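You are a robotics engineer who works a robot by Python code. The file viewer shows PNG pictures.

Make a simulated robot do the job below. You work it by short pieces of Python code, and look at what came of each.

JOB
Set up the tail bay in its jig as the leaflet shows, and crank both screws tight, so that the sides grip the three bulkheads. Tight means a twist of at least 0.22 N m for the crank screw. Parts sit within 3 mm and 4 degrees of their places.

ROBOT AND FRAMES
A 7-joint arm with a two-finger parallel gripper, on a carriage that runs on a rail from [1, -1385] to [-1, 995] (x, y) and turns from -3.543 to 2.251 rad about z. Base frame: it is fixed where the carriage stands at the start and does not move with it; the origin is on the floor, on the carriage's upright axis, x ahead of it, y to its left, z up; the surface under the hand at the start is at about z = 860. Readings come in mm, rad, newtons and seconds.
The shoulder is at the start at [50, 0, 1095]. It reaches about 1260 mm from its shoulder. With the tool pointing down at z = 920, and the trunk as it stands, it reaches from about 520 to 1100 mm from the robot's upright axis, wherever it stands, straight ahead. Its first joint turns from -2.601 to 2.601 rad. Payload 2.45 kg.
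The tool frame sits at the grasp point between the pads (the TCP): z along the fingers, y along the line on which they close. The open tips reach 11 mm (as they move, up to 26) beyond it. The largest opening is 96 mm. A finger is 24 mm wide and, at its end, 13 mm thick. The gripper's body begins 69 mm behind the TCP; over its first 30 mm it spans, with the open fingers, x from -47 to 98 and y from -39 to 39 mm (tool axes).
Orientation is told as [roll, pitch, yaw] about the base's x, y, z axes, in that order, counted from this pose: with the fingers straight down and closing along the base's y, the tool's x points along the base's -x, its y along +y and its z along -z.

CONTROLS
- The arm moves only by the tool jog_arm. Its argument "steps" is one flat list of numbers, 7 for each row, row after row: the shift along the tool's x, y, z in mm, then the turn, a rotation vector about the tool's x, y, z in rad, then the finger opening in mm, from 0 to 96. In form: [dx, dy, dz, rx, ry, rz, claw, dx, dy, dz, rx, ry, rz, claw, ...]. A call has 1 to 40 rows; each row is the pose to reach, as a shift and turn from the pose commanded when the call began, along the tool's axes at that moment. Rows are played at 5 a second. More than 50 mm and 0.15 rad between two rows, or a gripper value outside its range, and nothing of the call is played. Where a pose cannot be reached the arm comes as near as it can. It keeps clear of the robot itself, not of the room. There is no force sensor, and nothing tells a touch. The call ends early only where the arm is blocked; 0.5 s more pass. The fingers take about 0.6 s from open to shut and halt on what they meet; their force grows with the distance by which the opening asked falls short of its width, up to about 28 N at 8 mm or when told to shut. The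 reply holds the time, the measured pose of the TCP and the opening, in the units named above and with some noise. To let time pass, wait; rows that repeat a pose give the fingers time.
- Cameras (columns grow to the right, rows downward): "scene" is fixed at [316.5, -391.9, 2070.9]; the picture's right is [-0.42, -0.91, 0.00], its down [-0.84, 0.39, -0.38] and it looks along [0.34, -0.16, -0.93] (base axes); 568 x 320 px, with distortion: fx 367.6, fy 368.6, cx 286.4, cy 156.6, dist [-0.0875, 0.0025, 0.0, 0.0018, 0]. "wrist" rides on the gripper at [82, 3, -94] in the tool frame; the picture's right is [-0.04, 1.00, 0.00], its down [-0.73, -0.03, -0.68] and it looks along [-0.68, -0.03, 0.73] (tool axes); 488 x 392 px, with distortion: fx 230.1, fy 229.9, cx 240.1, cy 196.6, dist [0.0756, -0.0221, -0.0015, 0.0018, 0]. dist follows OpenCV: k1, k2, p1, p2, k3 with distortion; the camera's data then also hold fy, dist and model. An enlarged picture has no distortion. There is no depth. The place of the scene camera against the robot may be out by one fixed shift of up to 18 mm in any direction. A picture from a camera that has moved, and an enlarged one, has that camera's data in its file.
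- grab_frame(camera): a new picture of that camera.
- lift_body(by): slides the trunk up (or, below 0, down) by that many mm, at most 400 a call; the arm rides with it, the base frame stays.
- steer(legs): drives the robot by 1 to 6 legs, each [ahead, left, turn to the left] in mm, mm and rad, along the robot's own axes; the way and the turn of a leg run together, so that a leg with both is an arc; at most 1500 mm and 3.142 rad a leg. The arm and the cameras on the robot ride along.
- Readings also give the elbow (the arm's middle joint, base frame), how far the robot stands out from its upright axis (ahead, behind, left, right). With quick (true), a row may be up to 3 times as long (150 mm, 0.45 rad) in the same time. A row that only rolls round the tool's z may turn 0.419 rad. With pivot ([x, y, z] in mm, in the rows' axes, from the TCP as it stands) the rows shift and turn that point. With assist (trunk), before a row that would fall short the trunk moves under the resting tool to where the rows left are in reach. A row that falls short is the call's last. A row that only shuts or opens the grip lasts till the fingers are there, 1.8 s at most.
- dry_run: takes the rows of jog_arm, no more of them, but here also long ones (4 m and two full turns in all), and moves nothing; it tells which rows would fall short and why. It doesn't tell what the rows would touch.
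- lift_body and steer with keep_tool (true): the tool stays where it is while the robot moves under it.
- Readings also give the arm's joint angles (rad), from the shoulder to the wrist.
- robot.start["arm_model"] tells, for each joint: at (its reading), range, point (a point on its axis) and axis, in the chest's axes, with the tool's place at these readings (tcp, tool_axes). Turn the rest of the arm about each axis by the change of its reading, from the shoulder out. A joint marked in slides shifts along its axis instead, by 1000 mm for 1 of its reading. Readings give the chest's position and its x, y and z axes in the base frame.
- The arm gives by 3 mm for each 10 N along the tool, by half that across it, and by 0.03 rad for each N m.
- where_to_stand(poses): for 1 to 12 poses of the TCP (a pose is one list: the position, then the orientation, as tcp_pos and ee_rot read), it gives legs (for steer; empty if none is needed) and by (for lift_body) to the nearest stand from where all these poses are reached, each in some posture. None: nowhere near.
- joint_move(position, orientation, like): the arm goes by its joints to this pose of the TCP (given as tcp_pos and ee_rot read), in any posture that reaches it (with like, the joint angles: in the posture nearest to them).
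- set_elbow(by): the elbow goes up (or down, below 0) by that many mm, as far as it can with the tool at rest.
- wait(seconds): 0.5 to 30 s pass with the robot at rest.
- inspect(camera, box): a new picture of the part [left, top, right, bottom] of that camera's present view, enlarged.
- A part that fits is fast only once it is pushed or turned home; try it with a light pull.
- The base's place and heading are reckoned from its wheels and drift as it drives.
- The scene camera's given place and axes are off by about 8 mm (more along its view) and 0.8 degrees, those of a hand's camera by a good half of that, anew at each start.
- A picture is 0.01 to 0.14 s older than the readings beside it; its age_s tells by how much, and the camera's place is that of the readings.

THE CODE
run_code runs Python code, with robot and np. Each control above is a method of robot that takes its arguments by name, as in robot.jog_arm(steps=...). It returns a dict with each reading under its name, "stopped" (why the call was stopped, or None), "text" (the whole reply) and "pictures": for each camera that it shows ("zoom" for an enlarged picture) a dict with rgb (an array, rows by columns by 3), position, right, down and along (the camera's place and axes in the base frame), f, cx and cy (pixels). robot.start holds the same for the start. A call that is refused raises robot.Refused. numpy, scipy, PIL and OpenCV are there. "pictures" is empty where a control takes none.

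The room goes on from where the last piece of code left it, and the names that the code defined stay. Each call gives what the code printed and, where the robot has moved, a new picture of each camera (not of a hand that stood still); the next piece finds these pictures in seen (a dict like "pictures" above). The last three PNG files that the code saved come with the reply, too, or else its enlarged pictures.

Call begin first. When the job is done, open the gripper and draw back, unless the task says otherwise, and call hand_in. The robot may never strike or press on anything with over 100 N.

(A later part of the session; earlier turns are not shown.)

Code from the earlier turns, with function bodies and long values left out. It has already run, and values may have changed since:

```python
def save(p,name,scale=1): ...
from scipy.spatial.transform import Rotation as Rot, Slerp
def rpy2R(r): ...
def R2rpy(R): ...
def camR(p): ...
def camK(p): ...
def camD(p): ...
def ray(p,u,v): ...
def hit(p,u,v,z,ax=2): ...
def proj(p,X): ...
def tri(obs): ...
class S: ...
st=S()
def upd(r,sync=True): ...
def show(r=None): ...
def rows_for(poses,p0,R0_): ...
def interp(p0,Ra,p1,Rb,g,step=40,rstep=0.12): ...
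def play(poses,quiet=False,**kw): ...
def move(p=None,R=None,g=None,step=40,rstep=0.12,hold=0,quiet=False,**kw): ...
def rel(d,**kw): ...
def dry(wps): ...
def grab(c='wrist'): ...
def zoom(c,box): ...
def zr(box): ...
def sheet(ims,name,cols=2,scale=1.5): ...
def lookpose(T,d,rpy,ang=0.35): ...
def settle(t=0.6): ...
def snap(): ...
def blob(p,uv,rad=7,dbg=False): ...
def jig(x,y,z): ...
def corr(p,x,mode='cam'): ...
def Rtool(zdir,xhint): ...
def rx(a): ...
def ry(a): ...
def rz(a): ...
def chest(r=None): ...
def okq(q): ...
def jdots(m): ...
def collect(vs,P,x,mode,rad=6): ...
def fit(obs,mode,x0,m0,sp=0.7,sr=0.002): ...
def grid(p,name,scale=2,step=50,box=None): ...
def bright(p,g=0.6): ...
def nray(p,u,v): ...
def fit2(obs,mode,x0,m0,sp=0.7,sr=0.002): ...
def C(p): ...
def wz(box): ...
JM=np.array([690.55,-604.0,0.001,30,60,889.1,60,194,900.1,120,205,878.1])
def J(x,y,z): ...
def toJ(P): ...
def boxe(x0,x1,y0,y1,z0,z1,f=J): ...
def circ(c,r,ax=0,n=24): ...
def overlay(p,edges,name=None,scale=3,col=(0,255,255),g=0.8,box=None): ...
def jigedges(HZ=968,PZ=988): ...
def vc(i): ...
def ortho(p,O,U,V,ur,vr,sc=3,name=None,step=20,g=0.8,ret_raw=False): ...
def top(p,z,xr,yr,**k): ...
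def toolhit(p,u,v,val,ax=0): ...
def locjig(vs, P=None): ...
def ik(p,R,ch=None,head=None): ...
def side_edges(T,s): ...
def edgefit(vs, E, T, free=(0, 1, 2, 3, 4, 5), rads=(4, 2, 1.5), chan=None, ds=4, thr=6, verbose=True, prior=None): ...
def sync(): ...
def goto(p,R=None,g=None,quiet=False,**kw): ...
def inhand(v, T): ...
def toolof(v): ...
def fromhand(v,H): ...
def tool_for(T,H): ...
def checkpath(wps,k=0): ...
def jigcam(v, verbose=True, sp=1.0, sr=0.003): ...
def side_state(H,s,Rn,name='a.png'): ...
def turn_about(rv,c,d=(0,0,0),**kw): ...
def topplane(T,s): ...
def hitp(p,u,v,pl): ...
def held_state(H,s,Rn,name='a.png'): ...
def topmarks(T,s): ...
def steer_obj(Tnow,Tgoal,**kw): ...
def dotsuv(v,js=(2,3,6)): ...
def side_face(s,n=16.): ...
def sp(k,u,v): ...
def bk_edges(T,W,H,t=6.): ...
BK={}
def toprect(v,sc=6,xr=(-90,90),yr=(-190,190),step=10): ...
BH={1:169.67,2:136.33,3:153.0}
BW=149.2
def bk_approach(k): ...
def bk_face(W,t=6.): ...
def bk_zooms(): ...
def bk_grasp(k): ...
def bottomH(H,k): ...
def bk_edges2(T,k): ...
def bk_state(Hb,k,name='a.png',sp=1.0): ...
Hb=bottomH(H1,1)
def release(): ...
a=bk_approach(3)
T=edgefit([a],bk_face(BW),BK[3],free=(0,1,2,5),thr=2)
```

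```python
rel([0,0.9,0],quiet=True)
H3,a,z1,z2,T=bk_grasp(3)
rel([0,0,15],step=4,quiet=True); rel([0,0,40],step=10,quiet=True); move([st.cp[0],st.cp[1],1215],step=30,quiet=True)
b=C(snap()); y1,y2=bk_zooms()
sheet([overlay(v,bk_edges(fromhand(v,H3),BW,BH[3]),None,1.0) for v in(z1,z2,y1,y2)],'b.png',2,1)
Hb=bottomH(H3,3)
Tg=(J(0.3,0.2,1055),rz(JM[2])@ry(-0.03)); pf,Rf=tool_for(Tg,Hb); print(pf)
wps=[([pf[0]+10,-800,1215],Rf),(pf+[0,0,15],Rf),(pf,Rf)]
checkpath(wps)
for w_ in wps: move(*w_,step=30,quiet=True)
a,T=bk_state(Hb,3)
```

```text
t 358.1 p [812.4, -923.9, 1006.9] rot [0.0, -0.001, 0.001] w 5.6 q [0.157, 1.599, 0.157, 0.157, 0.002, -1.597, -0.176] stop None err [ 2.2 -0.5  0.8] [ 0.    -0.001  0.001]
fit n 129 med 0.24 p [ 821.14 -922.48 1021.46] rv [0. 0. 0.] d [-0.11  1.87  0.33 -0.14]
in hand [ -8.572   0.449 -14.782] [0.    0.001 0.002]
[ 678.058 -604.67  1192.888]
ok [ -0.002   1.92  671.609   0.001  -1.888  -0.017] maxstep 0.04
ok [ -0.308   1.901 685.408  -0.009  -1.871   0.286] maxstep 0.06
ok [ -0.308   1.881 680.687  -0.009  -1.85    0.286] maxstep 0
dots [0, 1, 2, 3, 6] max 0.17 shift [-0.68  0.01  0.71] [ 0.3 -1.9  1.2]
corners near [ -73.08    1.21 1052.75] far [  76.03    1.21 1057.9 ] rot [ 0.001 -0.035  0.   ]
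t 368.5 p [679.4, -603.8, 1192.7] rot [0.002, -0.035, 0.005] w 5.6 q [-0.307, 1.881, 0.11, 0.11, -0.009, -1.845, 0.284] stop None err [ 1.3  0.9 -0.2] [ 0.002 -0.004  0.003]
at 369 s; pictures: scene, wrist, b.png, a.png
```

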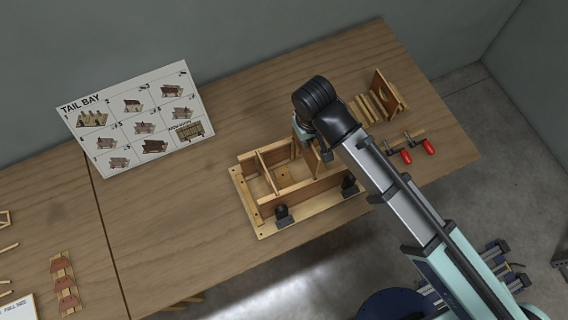

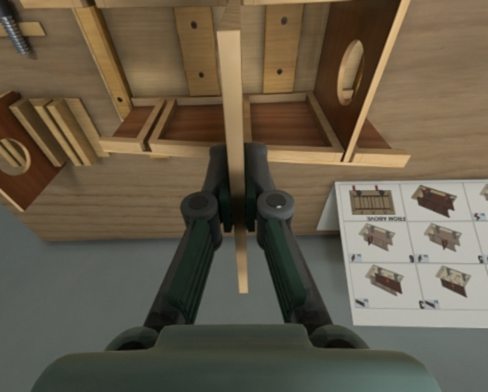

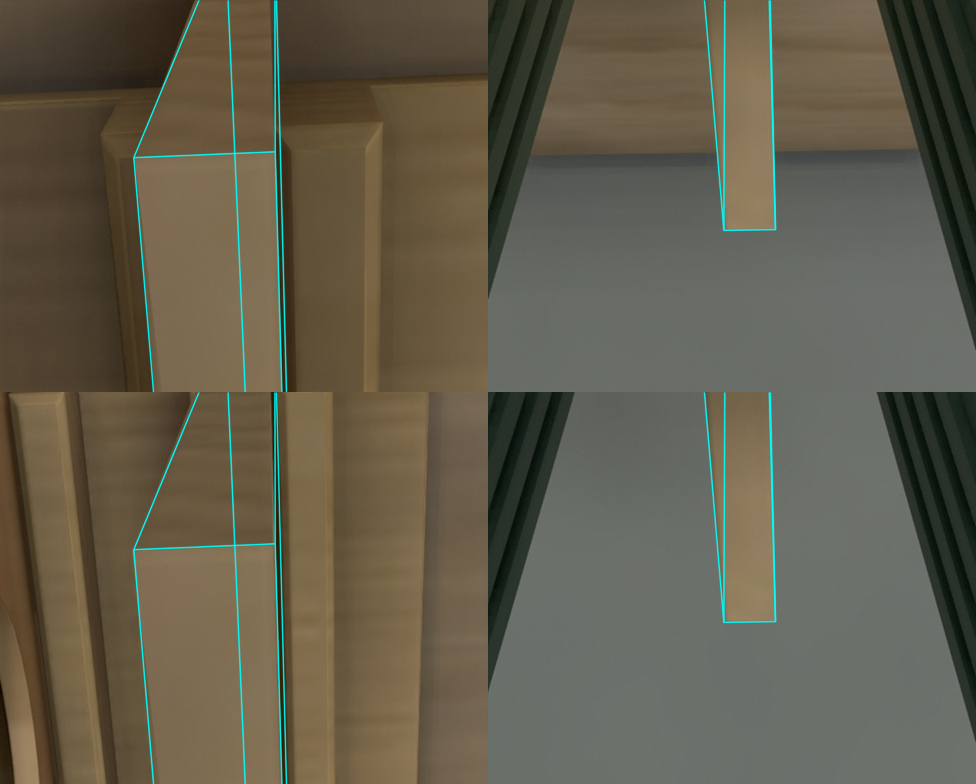

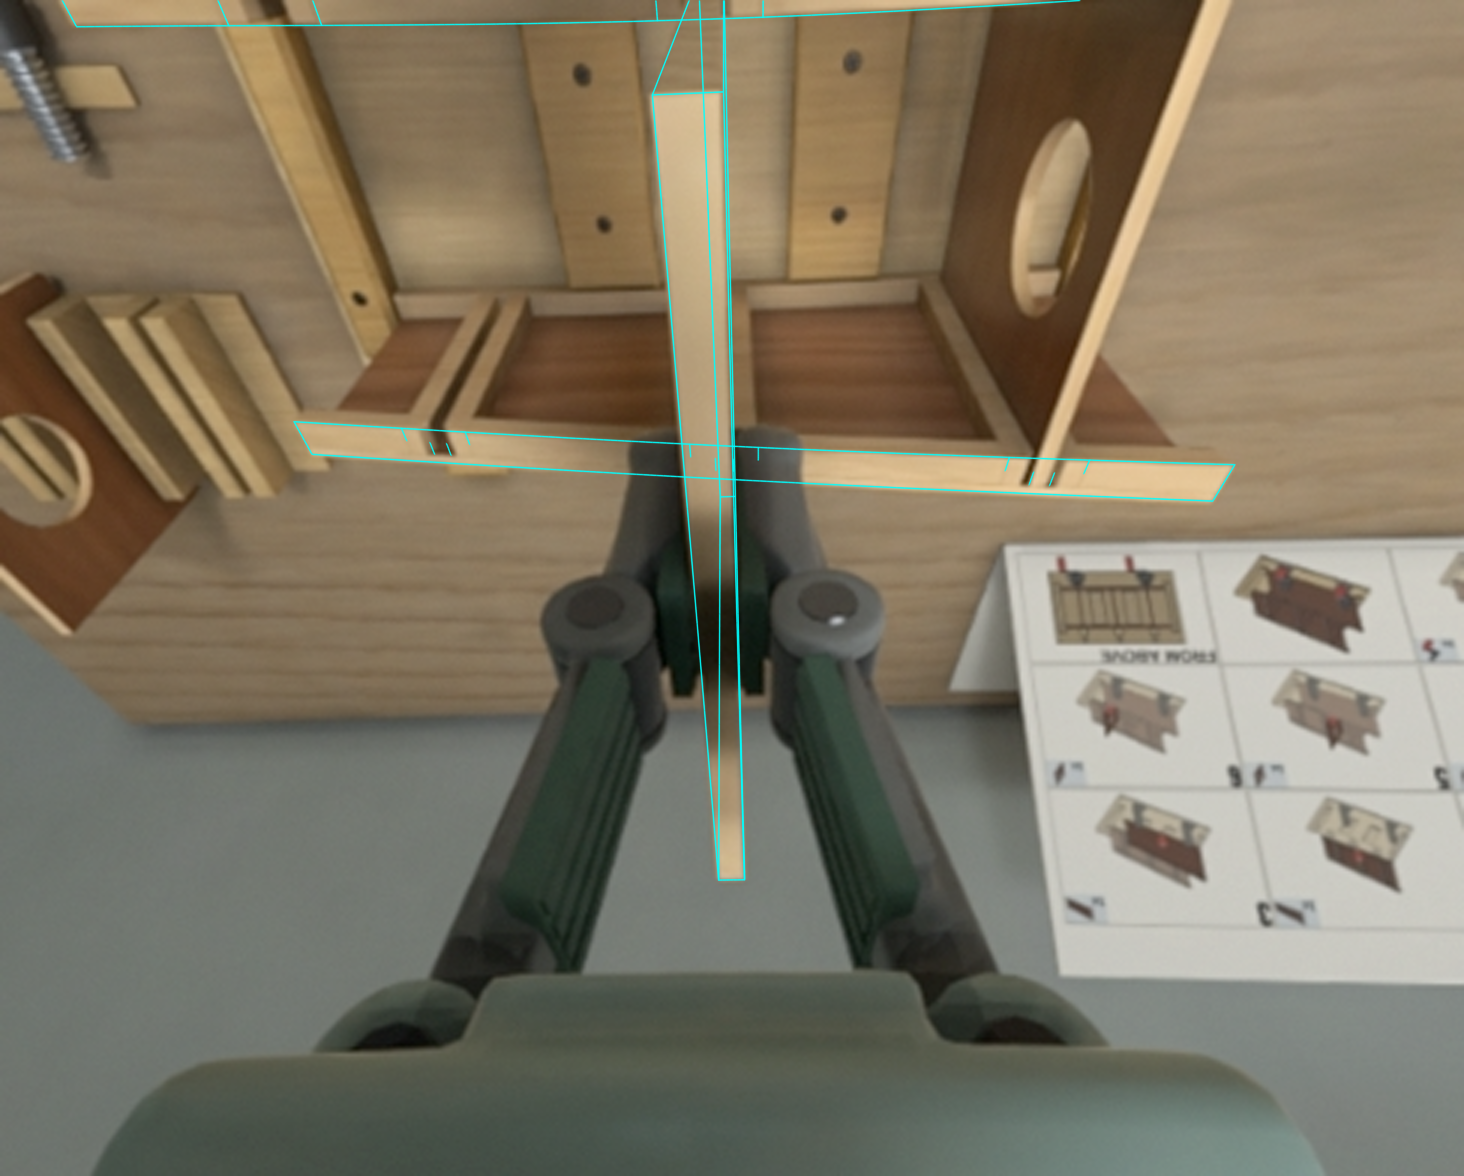

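```python
rel([-1.2,-1.1,-4],step=2,quiet=True); rel([0,0,-8.3],step=3,quiet=True); rel([-2.0,0,0],step=1,quiet=True)
a,T=bk_state(Hb,3,None)
nx=toJ(T[0]+T[1]@[-BW/2,0,0]); 
rel([np.clip(-76.6-nx[0],-1,1),0,0],quiet=True)
rel([0,0,-9],step=2,quiet=True)
a,T=bk_state(Hb,3,None); y1,y2=bk_zooms()
sheet([overlay(v,bk_edges(fromhand(v,H3),BW,BH[3]),None,1.2) for v in(y1,y2)],'a.png',2,1)
```

```text
dots [0, 1, 2, 3, 6] max 0.12 shift [-0.75  0.05  0.83] [ 0.7 -1.   1.5]
corners near [ -76.9    -0.87 1040.45] far [  72.22   -0.95 1045.62] rot [ 0.001 -0.035 -0.001]
t 371.8 p [675.4, -606.3, 1179.8] rot [0.001, -0.038, 0.004] w 5.6 q [-0.305, 1.866, 0.106, 0.106, -0.009, -1.831, 0.283] stop None err [ 0.5 -0.5 -0.8] [ 0.001 -0.007  0.002]
dots [0, 1, 2, 3, 6] max 0.15 shift [-0.19  0.12  0.09] [-0.   0.5  0.9]
corners near [ -77.34   -1.6  1031.92] far [  71.79   -1.71 1036.6 ] rot [-0.001 -0.031 -0.001]
t 374.0 p [675.5, -607.2, 1172.1] rot [-0.001, -0.032, 0.001] w 5.6 q [-0.305, 1.852, 0.105, 0.105, -0.01, -1.82, 0.283] stop None err [ 0.3 -1.4  0.5] [-0.001 -0.001 -0.001]
at 374 s; pictures: scene, wrist, a.png
```

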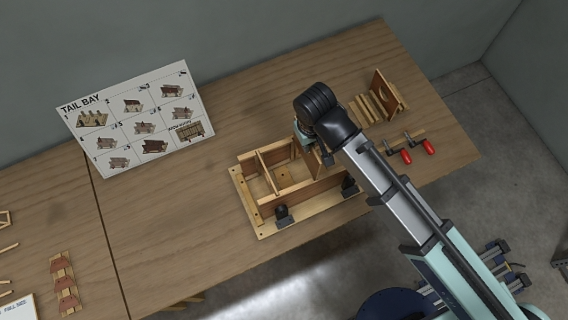

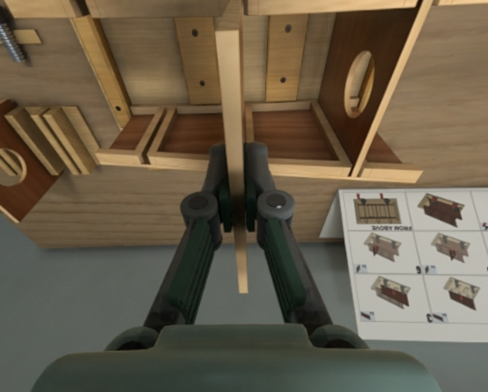

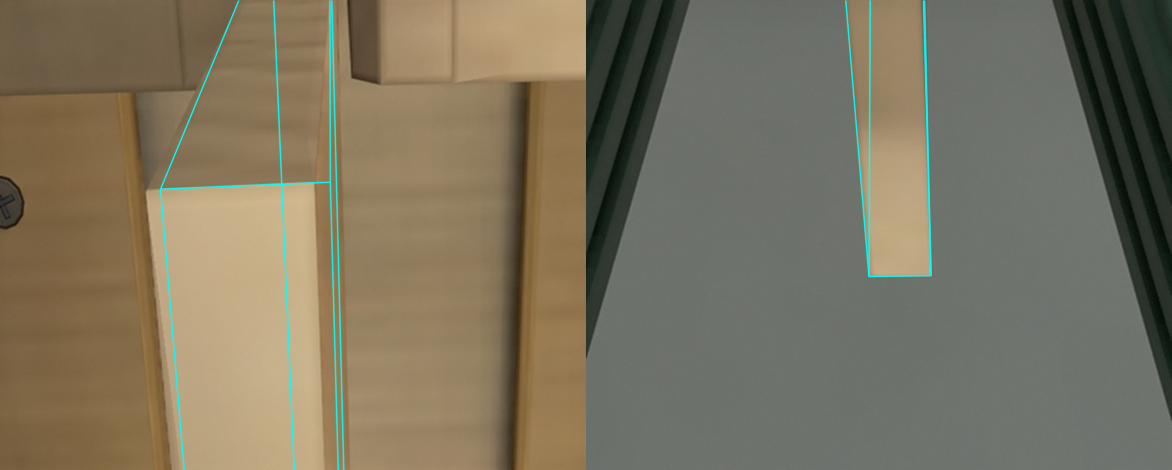

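```python
rel([0,1.2,0],quiet=True)
turn_about([0.0,0.029,0],T[0],d=[1.5,0,-3],rstep=0.01,quiet=True)
a,T=bk_state(Hb,3,None)
c=toJ(T[0]); rv=Rot.from_matrix(T[1]).as_rotvec()
turn_about([0,-0.5*rv[1],0],T[0],d=[np.clip(0.6*(-1.0-c[0]),-1,1),np.clip(0.6*(0-c[1]),-1,1),-20],step=5,quiet=True)
rel([0,0,-40],step=8,quiet=True)
a,T=bk_state(Hb,3,'a.png')
```

```text
dots [0, 1, 2, 3, 6] max 0.24 shift [-0.53 -0.34  0.81] [-0.2 -1.6 -0.6]
corners near [ -76.3    -0.45 1030.65] far [  72.9    -0.61 1030.78] rot [-0.003 -0.001 -0.001]
t 376.3 p [681.2, -604.5, 1168.5] rot [0.0, -0.002, 0.001] w 5.6 q [-0.302, 1.843, 0.11, 0.11, -0.003, -1.843, 0.283] stop None err [ 0.6  0.1 -0.4] [-0.     0.    -0.001]
dots [0, 1, 2, 3, 6, 7] max 0.18 shift [-0.02 -0.44 -0.02] [-0.6 -1.3  0.2]
corners near [-76.57   0.13 970.98] far [ 72.63  -0.05 971.15] rot [-0.002 -0.001 -0.001]
t 379.9 p [679.8, -603.7, 1108.6] rot [0.0, -0.002, 0.001] w 5.6 q [-0.304, 1.758, 0.105, 0.103, -0.003, -1.756, 0.284] stop None err [-1.3  0.6 -0.3] [-0.    -0.    -0.001]
at 380 s; pictures: scene, wrist, a.png
```

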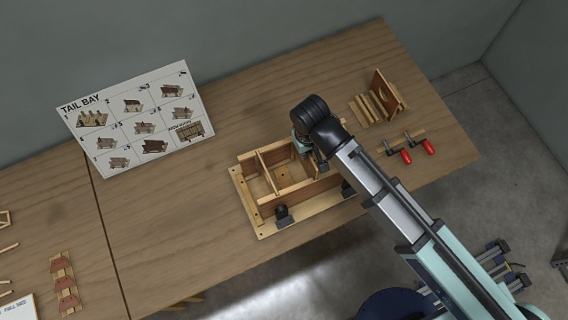

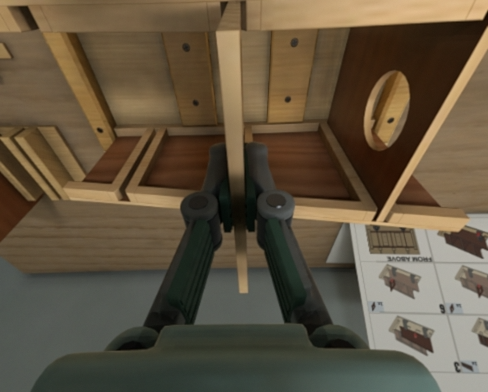

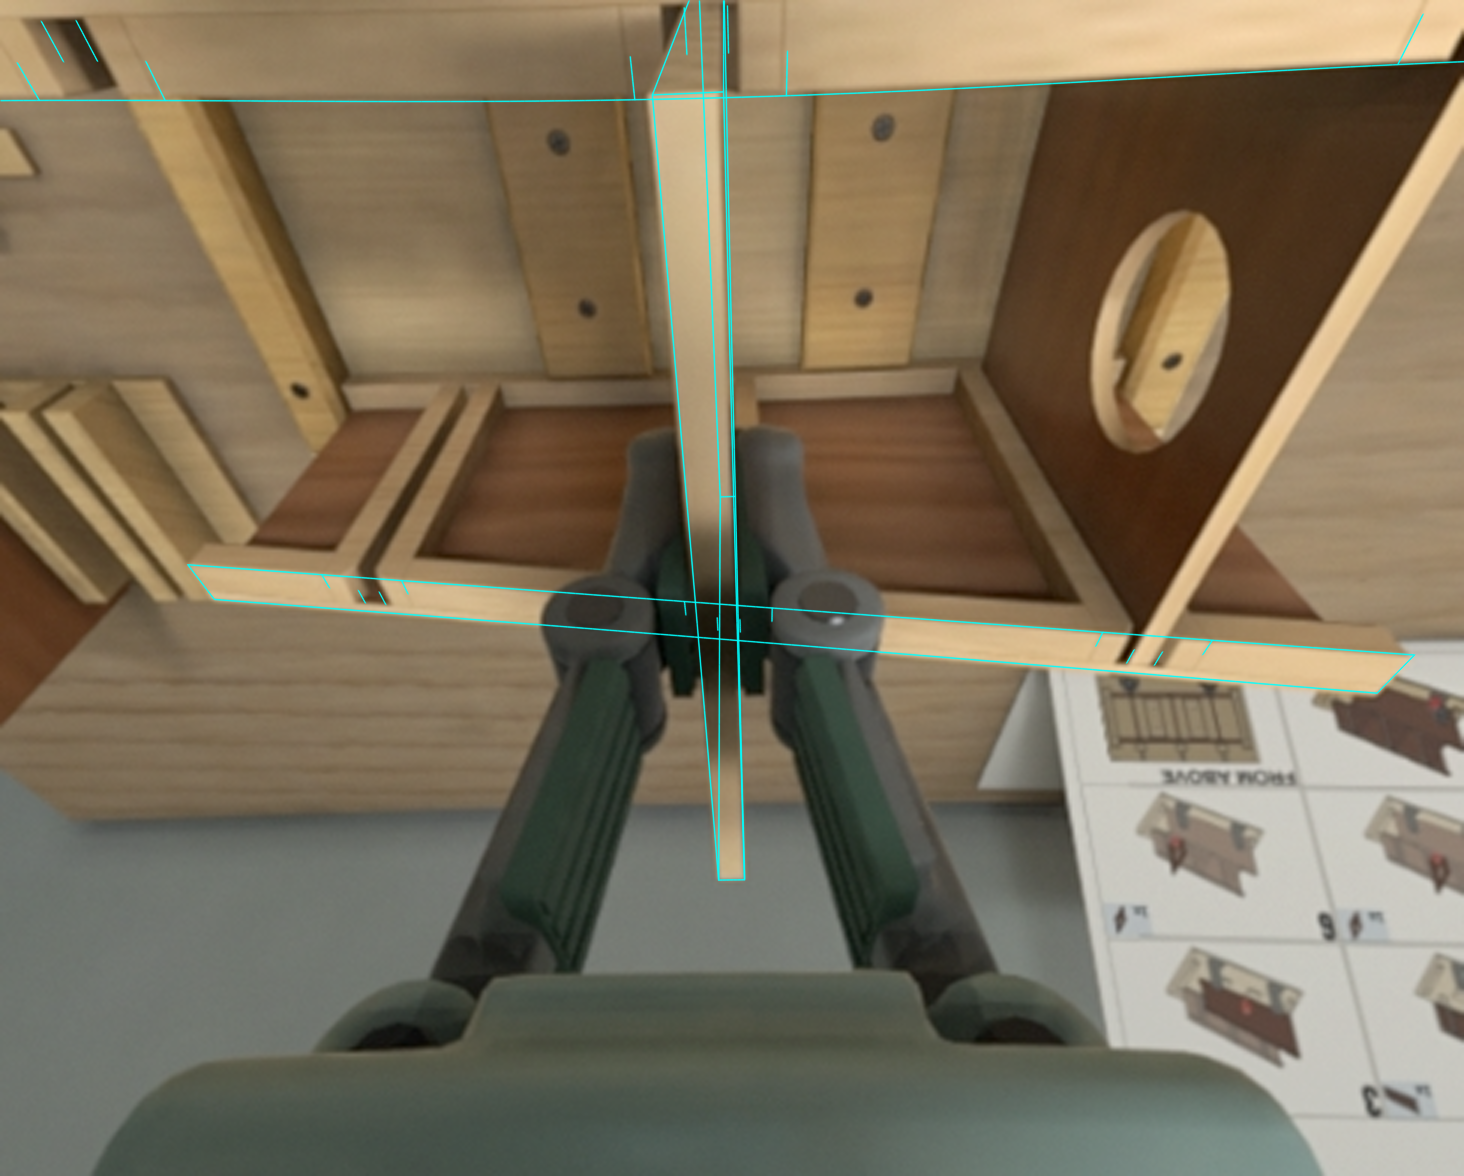

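```python
rel([0.9,0,-40],step=8,quiet=True); rel([0,0,-35],step=7,quiet=True)
a,T=bk_state(Hb,3,None)
rel([0,0,890-T[0][2]-0.8],step=1.5,quiet=True)
a,T=bk_state(Hb,3,None)
rel([0,0,-1],quiet=True)
a,T=bk_state(Hb,3,'a.png')
```

```text
dots [2, 3, 6, 7] max 0.12 shift [-0.42  0.51  1.35] [-0.6 -0.1  0.2]
corners near [-74.83   0.03 895.68] far [ 74.37  -0.2  895.68] rot [-0.003 -0.    -0.002]
t 383.6 p [682.1, -605.5, 1032.1] rot [-0.002, -0.002, 0.001] w 5.6 q [-0.304, 1.644, 0.099, 0.099, -0.003, -1.644, 0.284] stop None err [ 0.1 -1.2 -1.8] [-0.002 -0.    -0.001]
dots [2, 3, 6, 7] max 0.1 shift [0.41 0.01 0.24] [-1.  -1.4  0.1]
corners near [-74.81   0.08 890.58] far [ 74.39  -0.15 890.71] rot [-0.003 -0.001 -0.002]
t 385.3 p [680.6, -605.1, 1029.2] rot [0.0, -0.002, 0.001] w 5.6 q [-0.304, 1.637, 0.099, 0.099, -0.003, -1.635, 0.283] stop None err [-1.4 -0.8  1.8] [-0.    -0.    -0.001]
dots [2, 3, 6, 7] max 0.1 shift [0.37 0.11 0.25] [-0.8 -1.4  0.5]
corners near [-74.81   0.05 890.58] far [ 74.39  -0.21 890.67] rot [-0.002 -0.001 -0.002]
t 386.3 p [680.7, -605.4, 1029.2] rot [0.0, -0.002, 0.001] w 5.6 q [-0.302, 1.635, 0.099, 0.099, -0.002, -1.635, 0.283] stop None err [-1.3 -1.1  2.8] [-0.    -0.    -0.001]
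at 386 s; pictures: scene, wrist, a.png
```

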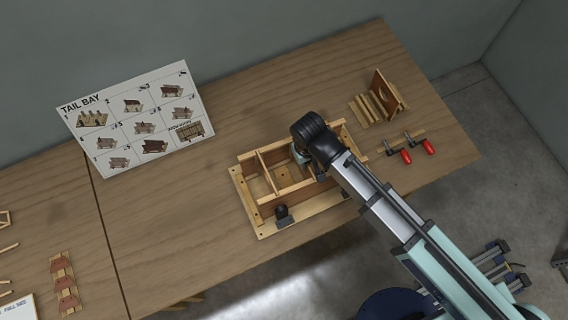

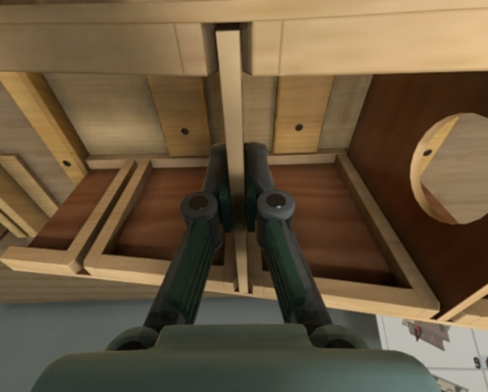

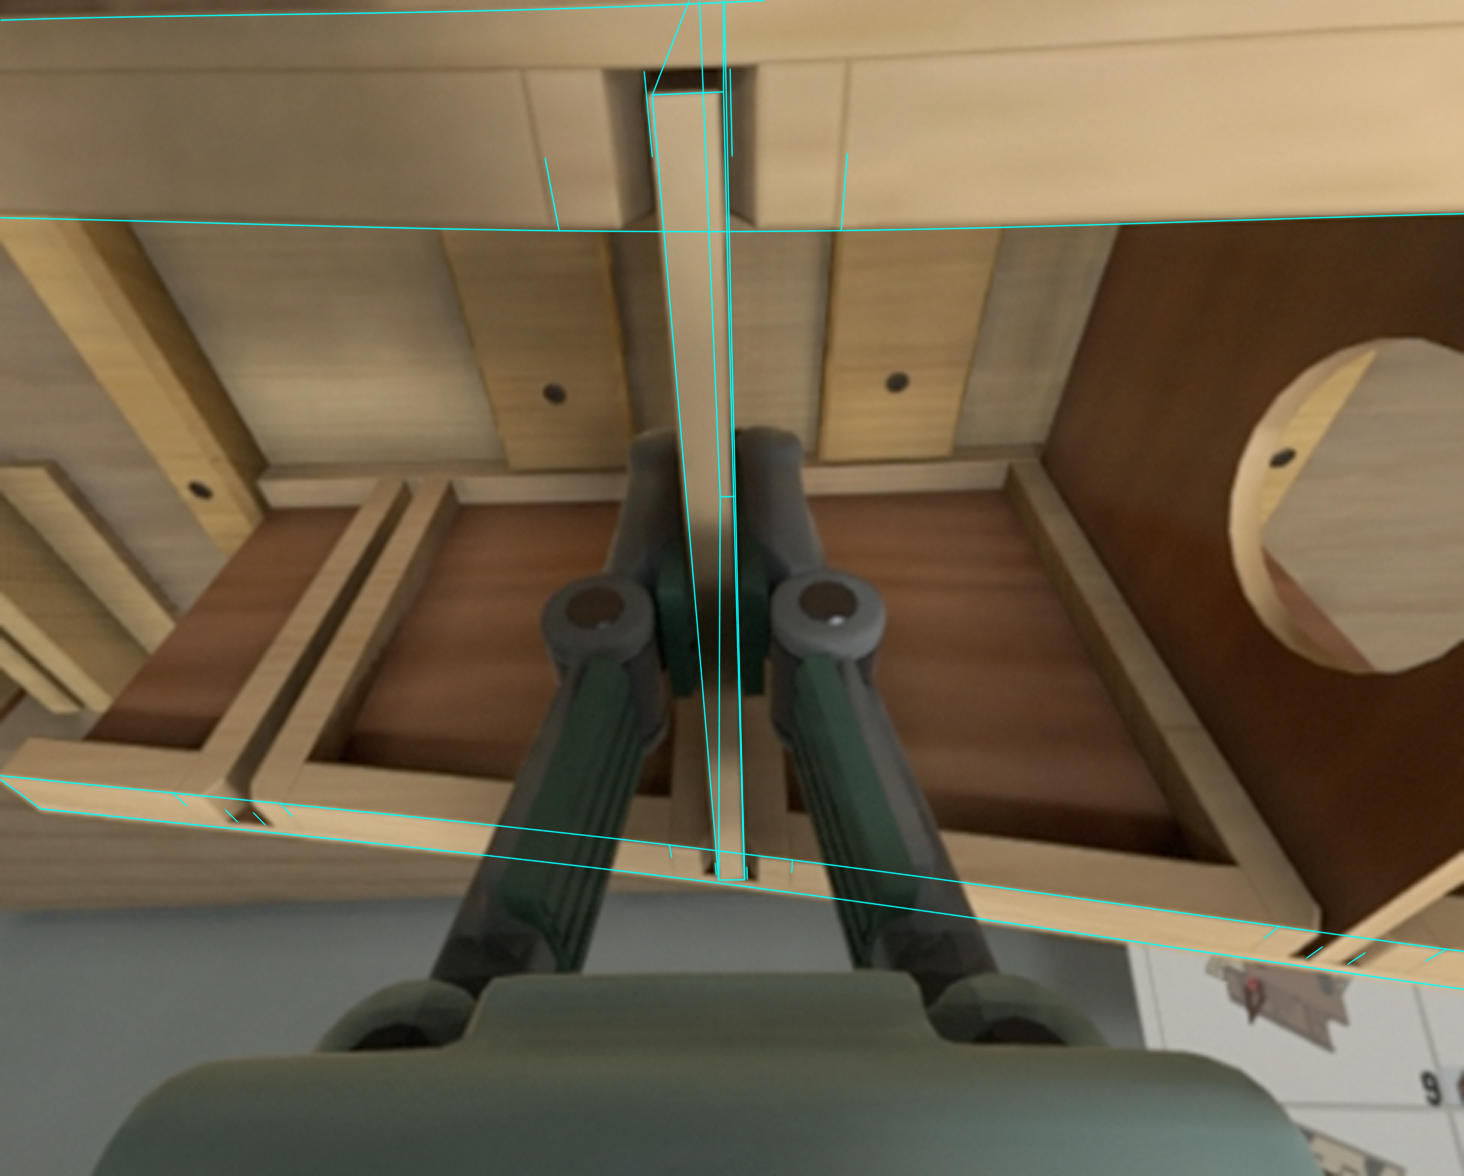

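```python
release()
a=bk_approach(2)
T=edgefit([a],bk_face(BW),BK[2],free=(0,1,2,5),thr=2); h=inhand(a,T)[0]; print(h)
overlay(a,bk_edges(T,BW,BH[2]),'a.png',2);
```

```text
t 398.0 p [808.9, -984.0, 988.8] rot [-0.001, 0.0, 0.003] w 29.6 q [0.234, 1.576, 0.162, 0.162, -0.002, -1.573, -0.253] stop None err [-0.9 -0.1 -0.3] [-0.001 -0.     0.003]
fit n 74 med 0.12 p [ 820.31 -983.71 1004.26] rv [-0.     0.001  0.   ] d [-0.47  0.2   0.13 -0.2 ]
[-10.826   0.33  -15.703]
at 398 s; pictures: scene, wrist, a.png
```

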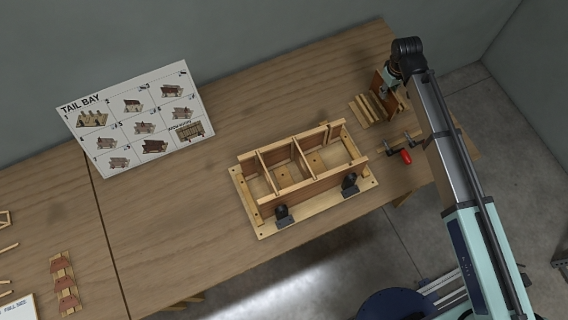

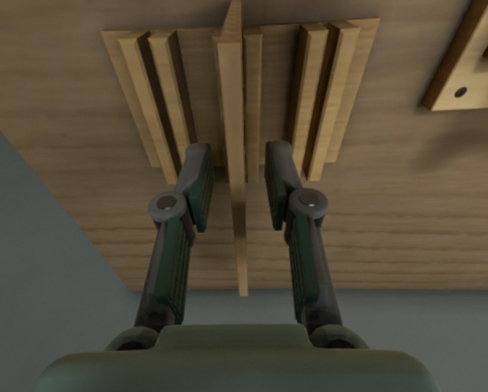

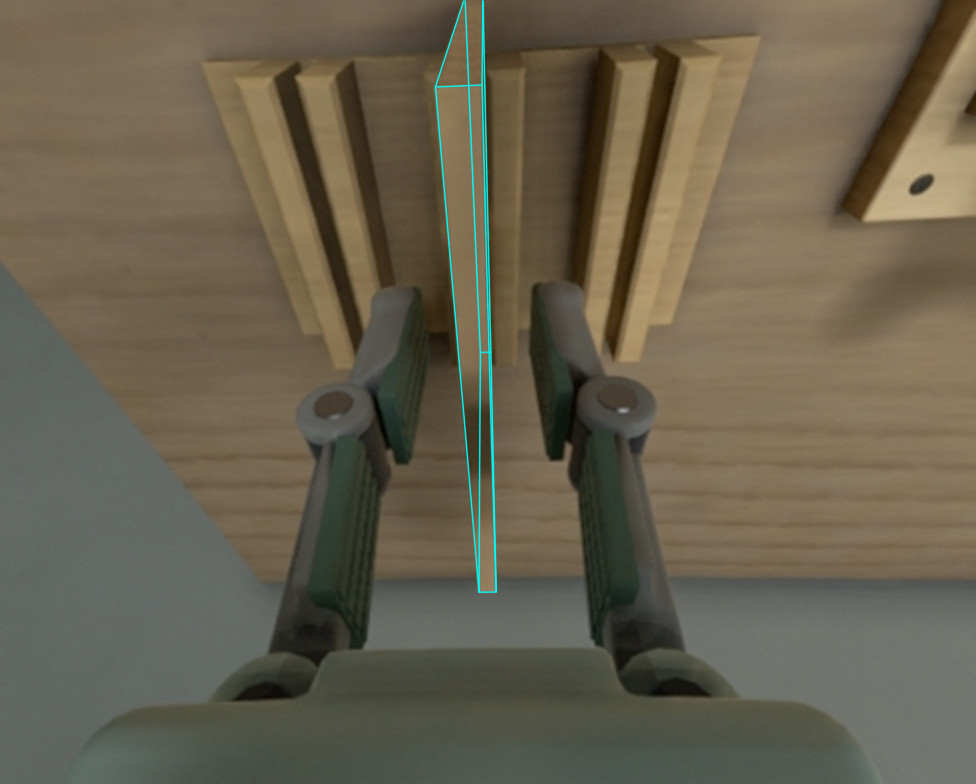

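```python
H2_,a,z1,z2,T=bk_grasp(2)
rel([0,0,15],step=4,quiet=True); rel([0,0,40],step=10,quiet=True); move([st.cp[0],st.cp[1],1180],step=30,quiet=True)
b=C(snap()); y1,y2=bk_zooms()
sheet([overlay(v,bk_edges(fromhand(v,H2_),BW,BH[2]),None,1.0) for v in(z1,z2,y1,y2)],'b.png',2,1)
Hb=bottomH(H2_,2)
Tg=(J(0.3,-119.9,1038.3),rz(JM[2])@ry(-0.03)); pf,Rf=tool_for(Tg,Hb); print(pf)
wps=[([pf[0]+10,-850,1180],Rf),(pf+[0,0,15],Rf),(pf,Rf)]
checkpath(wps)
for w_ in wps: move(*w_,step=30,quiet=True)
a,T=bk_state(Hb,2)
```

```text
t 400.7 p [808.8, -984.1, 988.7] rot [-0.001, 0.0, 0.003] w 5.7 q [0.234, 1.576, 0.162, 0.162, -0.002, -1.573, -0.253] stop None err [-1.  -0.2 -0.4] [-0.001 -0.     0.003]
fit n 130 med 0.27 p [ 820.33 -983.7  1004.45] rv [0.    0.    0.003] d [-0.44  0.21  0.32  0.45]
in hand [-10.898   0.395 -15.949] [-0.002  0.001 -0.001]
[ 676.324 -724.688 1158.289]
ok [  0.077   1.869 661.475   0.003  -1.838  -0.093] maxstep 0.04
ok [ -0.123   1.864 650.613  -0.003  -1.833   0.106] maxstep 0.05
ok [ -0.123   1.842 646.441  -0.003  -1.811   0.106] maxstep 0
dots [0, 2, 6, 10] max 0.13 shift [-0.59  0.15  0.85] [-0.3  0.2  0.9]
corners near [ -74.35 -121.22 1036.4 ] far [  74.79 -120.65 1040.81] rot [ 0.002 -0.029  0.004]
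t 409.8 p [676.8, -726.5, 1157.8] rot [0.002, -0.03, 0.004] w 5.7 q [-0.119, 1.841, 0.093, 0.093, -0.002, -1.812, 0.098] stop None err [ 0.5 -1.8 -0.5] [0.002 0.001 0.005]
at 410 s; pictures: scene, wrist, b.png, a.png
```

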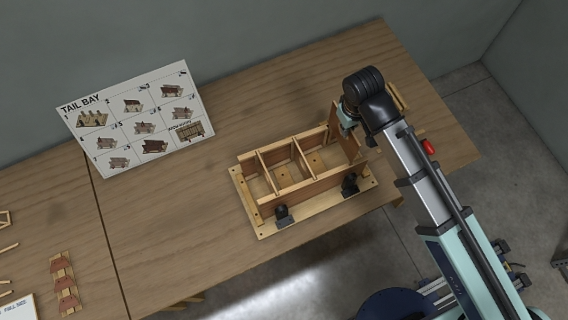

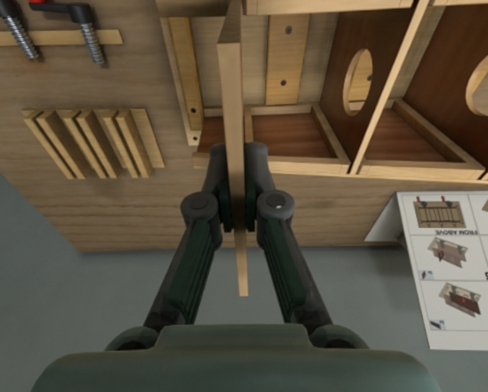

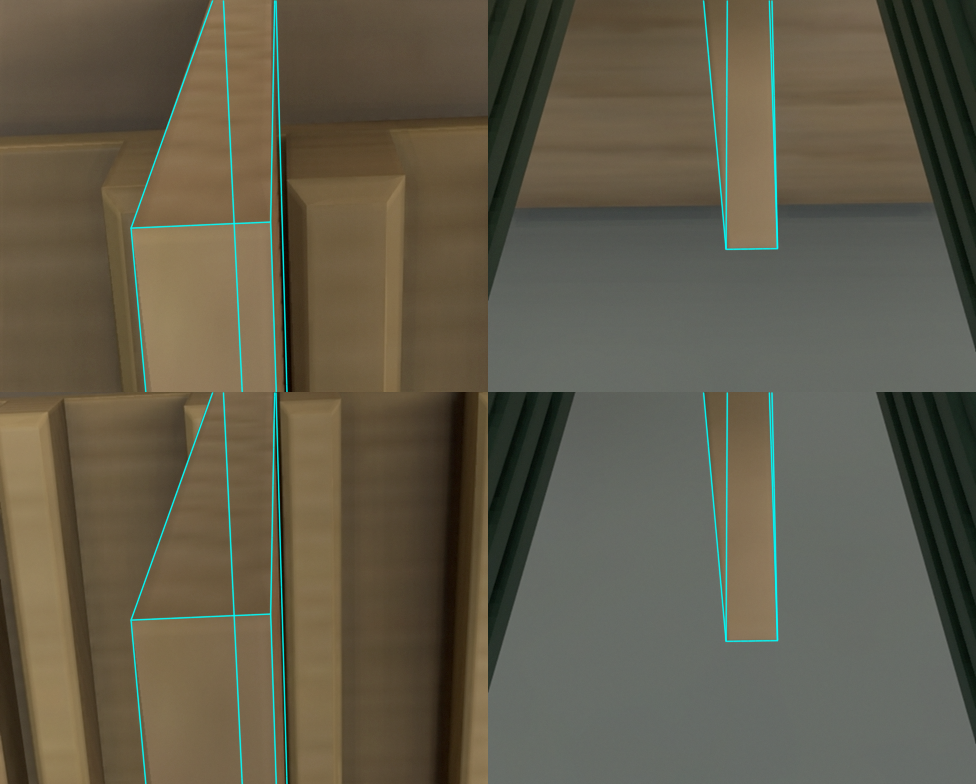

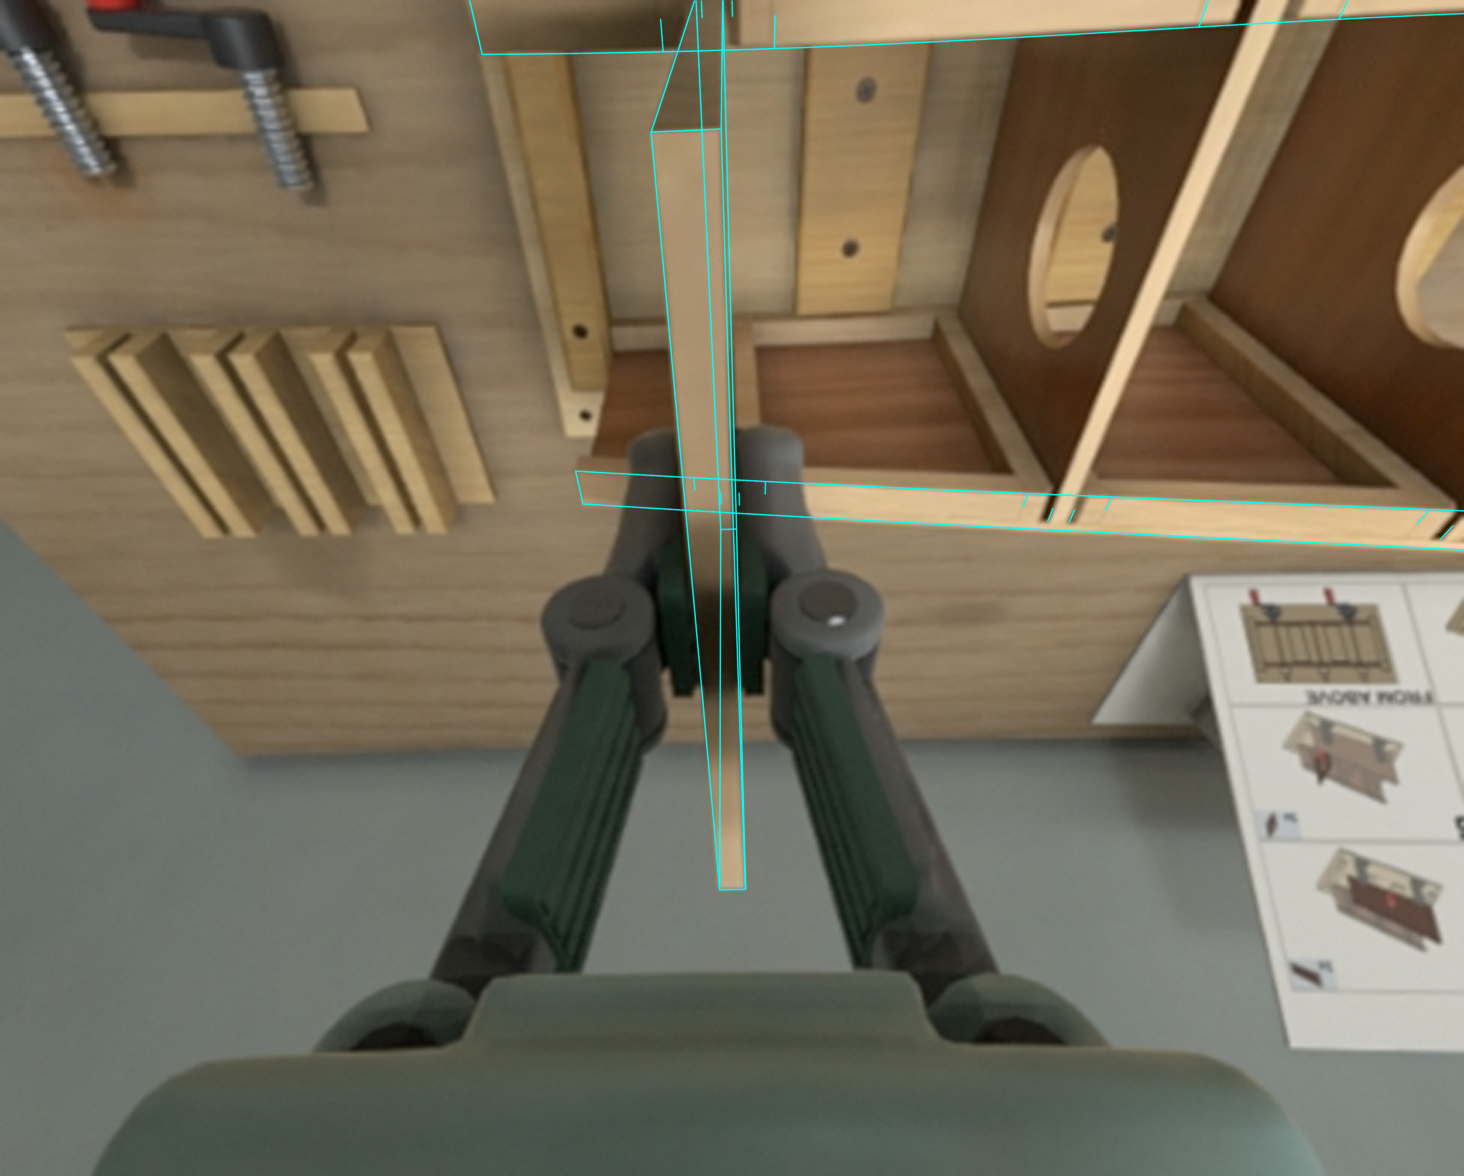

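```python
rel([0.7,0.7,-4],step=2,quiet=True); rel([0,0,-8.5],step=3,quiet=True)
a,T=bk_state(Hb,2,None)
nx=toJ(T[0]+T[1]@[-BW/2,0,0]); 
rel([np.clip(-75.9-nx[0],-3.5,0),np.clip(0.5*(-120-toJ(T[0])[1]),-.7,.7),0],step=1,quiet=True)
rel([0,0,-4],step=2,quiet=True)
a,T=bk_state(Hb,2,None); y1,y2=bk_zooms()
sheet([overlay(v,bk_edges(fromhand(v,H2_),BW,BH[2]),None,1.2) for v in(y1,y2)],'a.png',2,1)
```

```text
dots [0, 2, 6, 10] max 0.12 shift [-0.46 -0.03  0.06] [ 0.4 -0.5  1.3]
corners near [ -73.75 -120.12 1024.3 ] far [  75.39 -119.64 1028.57] rot [ 0.002 -0.029  0.003]
t 412.4 p [677.0, -724.7, 1147.5] rot [0.002, -0.03, 0.004] w 5.7 q [-0.12, 1.822, 0.093, 0.093, -0.002, -1.792, 0.099] stop None err [-0.  -0.7  1.7] [0.002 0.001 0.005]
dots [0, 2, 6, 10] max 0.12 shift [-0.63  0.26  0.8 ] [-0.2  0.1  2.2]
corners near [ -76.02 -120.4  1020.46] far [  73.11 -119.95 1024.91] rot [ 0.003 -0.03   0.003]
t 414.7 p [674.7, -725.6, 1141.7] rot [0.002, -0.03, 0.004] w 5.7 q [-0.12, 1.819, 0.091, 0.091, -0.002, -1.787, 0.099] stop None err [-0.2 -1.6 -0.1] [0.002 0.001 0.005]
at 415 s; pictures: scene, wrist, a.png
```

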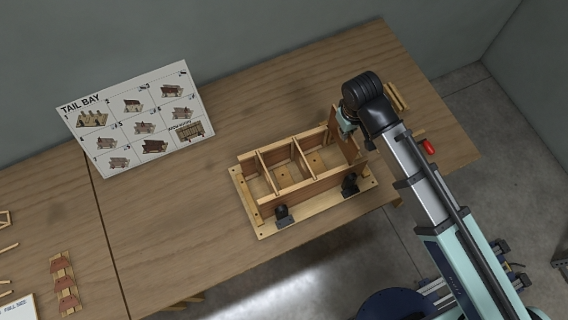

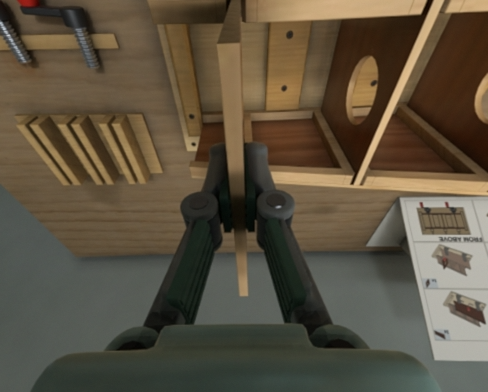

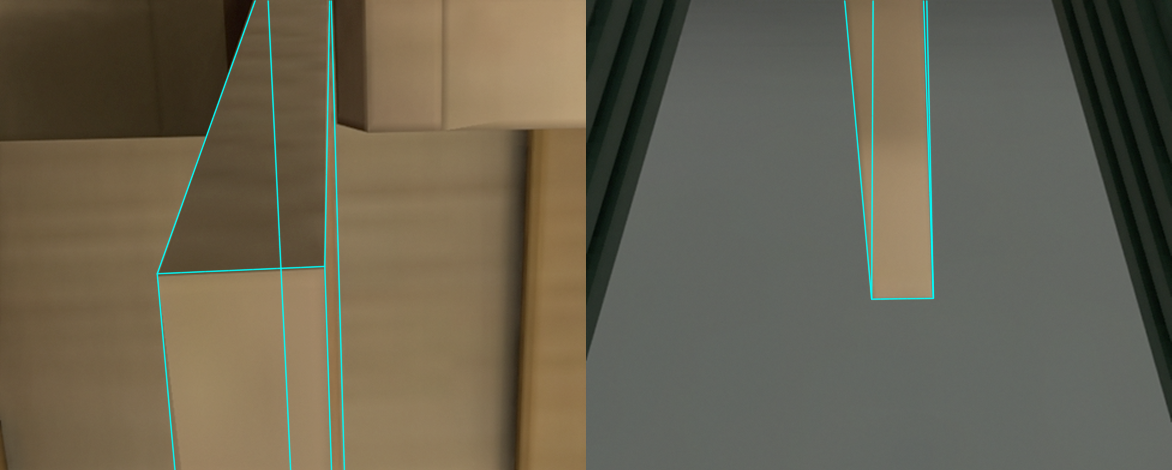

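```python
rel([0,0,-5],step=2,quiet=True)
a,T=bk_state(Hb,2,None)
turn_about([0.0,0.028,0],T[0],d=[0.6,0,-3],rstep=0.01,quiet=True)
a,T=bk_state(Hb,2,None)
c=toJ(T[0]); rv=Rot.from_matrix(T[1]).as_rotvec()
turn_about([0,-0.5*rv[1],0],T[0],d=[np.clip(0.6*(-0.8-c[0]),-1,1),np.clip(0.6*(-120-c[1]),-1,1),-20],step=5,quiet=True)
rel([0,0,-40],step=8,quiet=True)
a,T=bk_state(Hb,2,'a.png')
```

```text
dots [0, 2, 3, 6, 10] max 0.08 shift [-0.3  -0.08  0.72] [-1.1 -0.9  2.2]
corners near [ -75.78 -120.2  1014.48] far [  73.35 -119.84 1018.95] rot [ 0.002 -0.03   0.003]
t 416.2 p [674.7, -725.2, 1135.9] rot [0.002, -0.03, 0.004] w 5.7 q [-0.12, 1.81, 0.089, 0.089, -0.002, -1.778, 0.099] stop None err [-0.2 -1.2 -0.9] [0.002 0.001 0.005]
dots [0, 2, 3, 6, 10] max 0.11 shift [-0.44  0.12  0.49] [-0.9 -1.2  1. ]
corners near [ -74.96 -120.02 1014.1 ] far [  74.23 -119.69 1015.14] rot [-0.001 -0.007  0.002]
t 417.8 p [678.1, -724.6, 1134.8] rot [0.0, -0.006, 0.004] w 5.7 q [-0.12, 1.803, 0.094, 0.094, 0.0, -1.796, 0.099] stop None err [-0.7 -0.6  0.7] [-0.    -0.003  0.005]
dots [0, 2, 3, 6, 10] max 0.11 shift [-0.33 -0.11  1.37] [-2.7 -1.   1.9]
corners near [ -75.66 -120.77  954.68] far [  73.53 -120.4   955.9 ] rot [-0.    -0.008  0.003]
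t 421.2 p [677.6, -725.3, 1073.7] rot [0.0, -0.006, 0.004] w 5.7 q [-0.119, 1.714, 0.087, 0.087, 0.0, -1.705, 0.099] stop None err [-1.4 -1.2 -0.5] [-0.    -0.006  0.005]
at 421 s; pictures: scene, wrist, a.png
```

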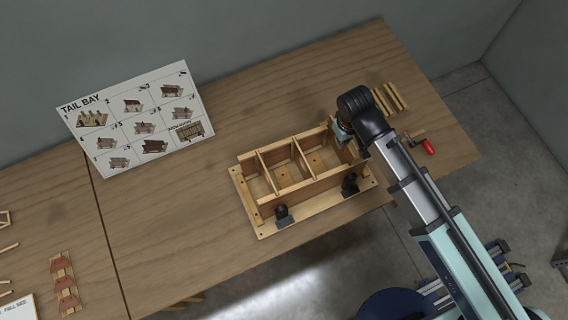

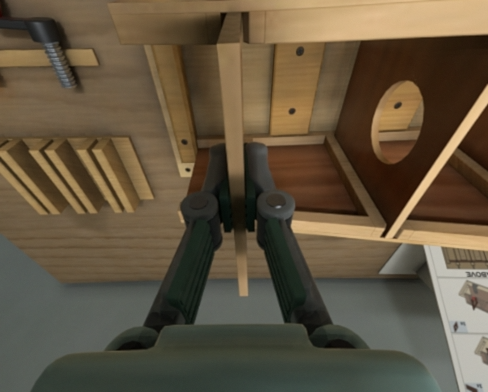

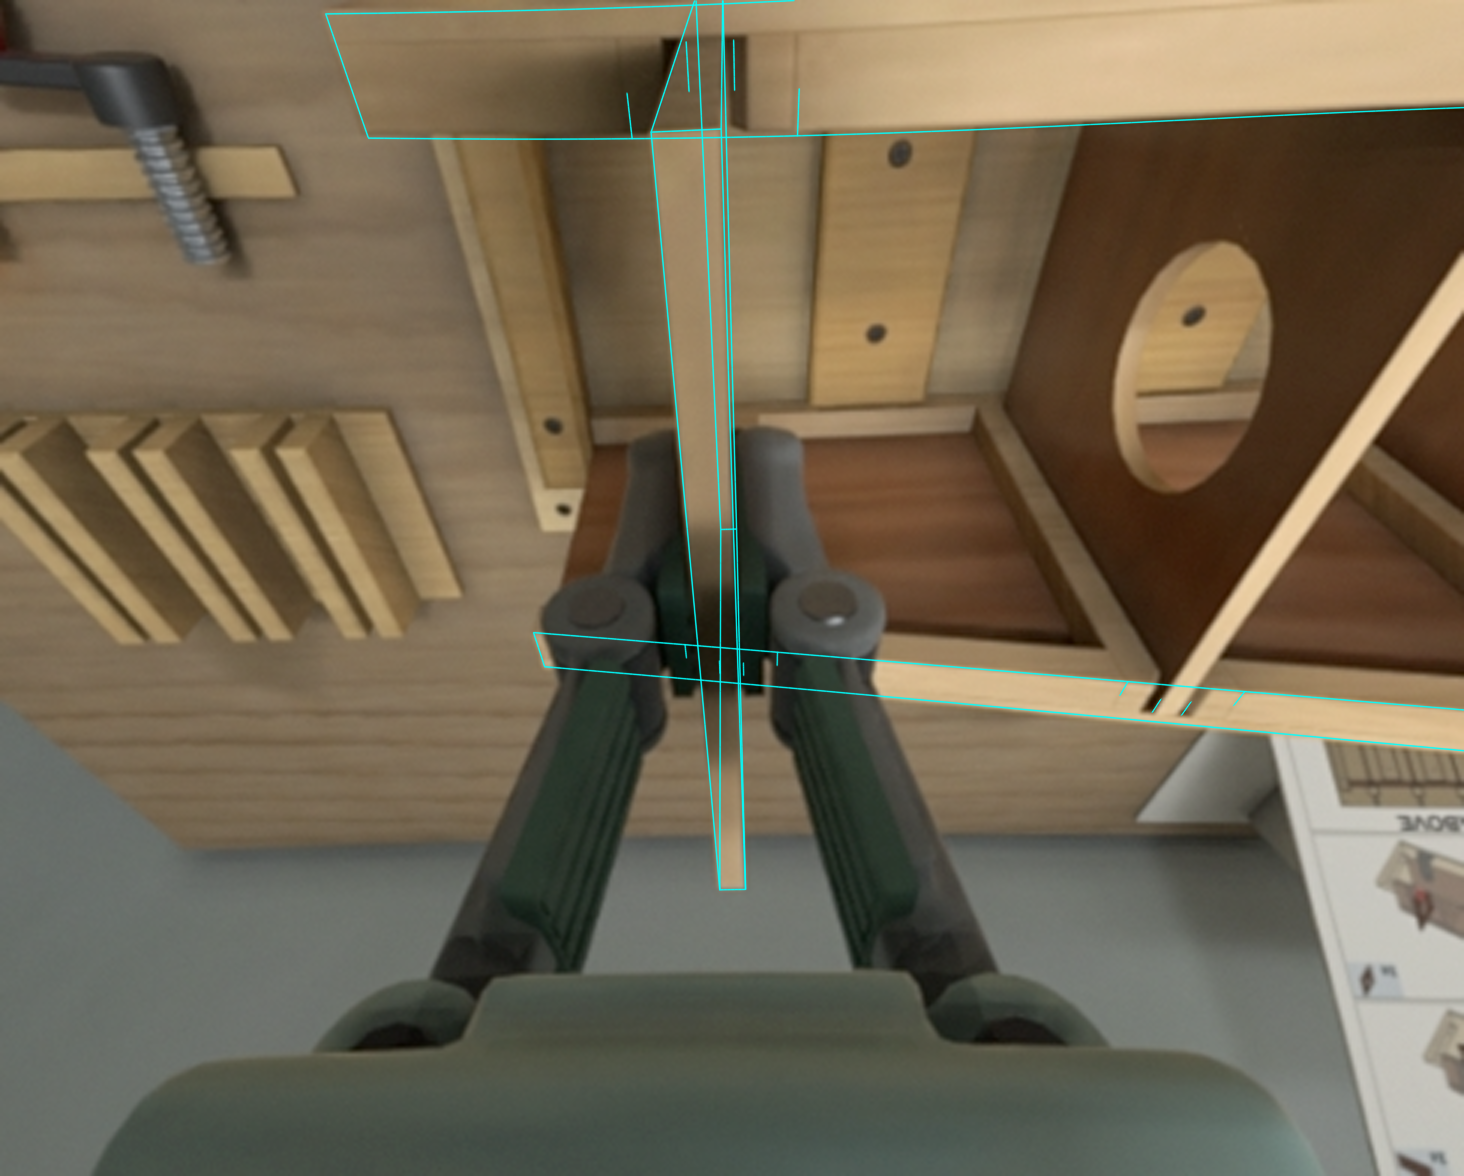

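```python
turn_about([0,0.004,0],T[0],d=[0.2,0.3,-25],step=7,quiet=True); rel([0,0,-34],step=7,quiet=True)
a,T=bk_state(Hb,2,None)
rel([0,0,890-T[0][2]-0.8],step=1.5,quiet=True)
a,T=bk_state(Hb,2,None)
rel([0,0,-1],quiet=True)
a,T=bk_state(Hb,2,'a.png')
```

```text
dots [2, 6, 10] max 0.05 shift [-0.77  0.07  1.07] [-0.2 -0.6  1.9]
corners near [ -75.02 -119.98  895.42] far [  74.18 -119.52  895.1 ] rot [0.004 0.002 0.003]
t 424.5 p [679.5, -724.8, 1014.7] rot [0.003, 0.003, 0.004] w 5.7 q [-0.119, 1.618, 0.087, 0.087, 0.003, -1.618, 0.098] stop None err [-0.2 -1.  -0.5] [ 0.003 -0.001  0.005]
dots [2, 6] max 0.02 shift [ 0.16 -0.    0.6 ] [-1.  -0.2  0.6]
corners near [ -75.06 -119.88  890.67] far [  74.14 -119.35  890.95] rot [ 0.003 -0.002  0.004]
t 426.2 p [677.8, -725.2, 1010.7] rot [0.004, -0.003, 0.003] w 5.7 q [-0.12, 1.611, 0.087, 0.087, 0.002, -1.609, 0.099] stop None err [-1.9 -1.4  1.5] [ 0.004 -0.007  0.004]
dots [2, 6] max 0.02 shift [0.24 0.   0.52] [-1.  -0.2  0.7]
corners near [ -75.02 -119.85  890.59] far [  74.18 -119.32  890.89] rot [ 0.004 -0.002  0.004]
t 427.1 p [677.7, -725.3, 1010.7] rot [0.005, -0.003, 0.003] w 5.7 q [-0.119, 1.611, 0.087, 0.086, 0.003, -1.609, 0.099] stop None err [-2.  -1.5  2.5] [ 0.005 -0.007  0.004]
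at 427 s; pictures: scene, wrist, a.png
```

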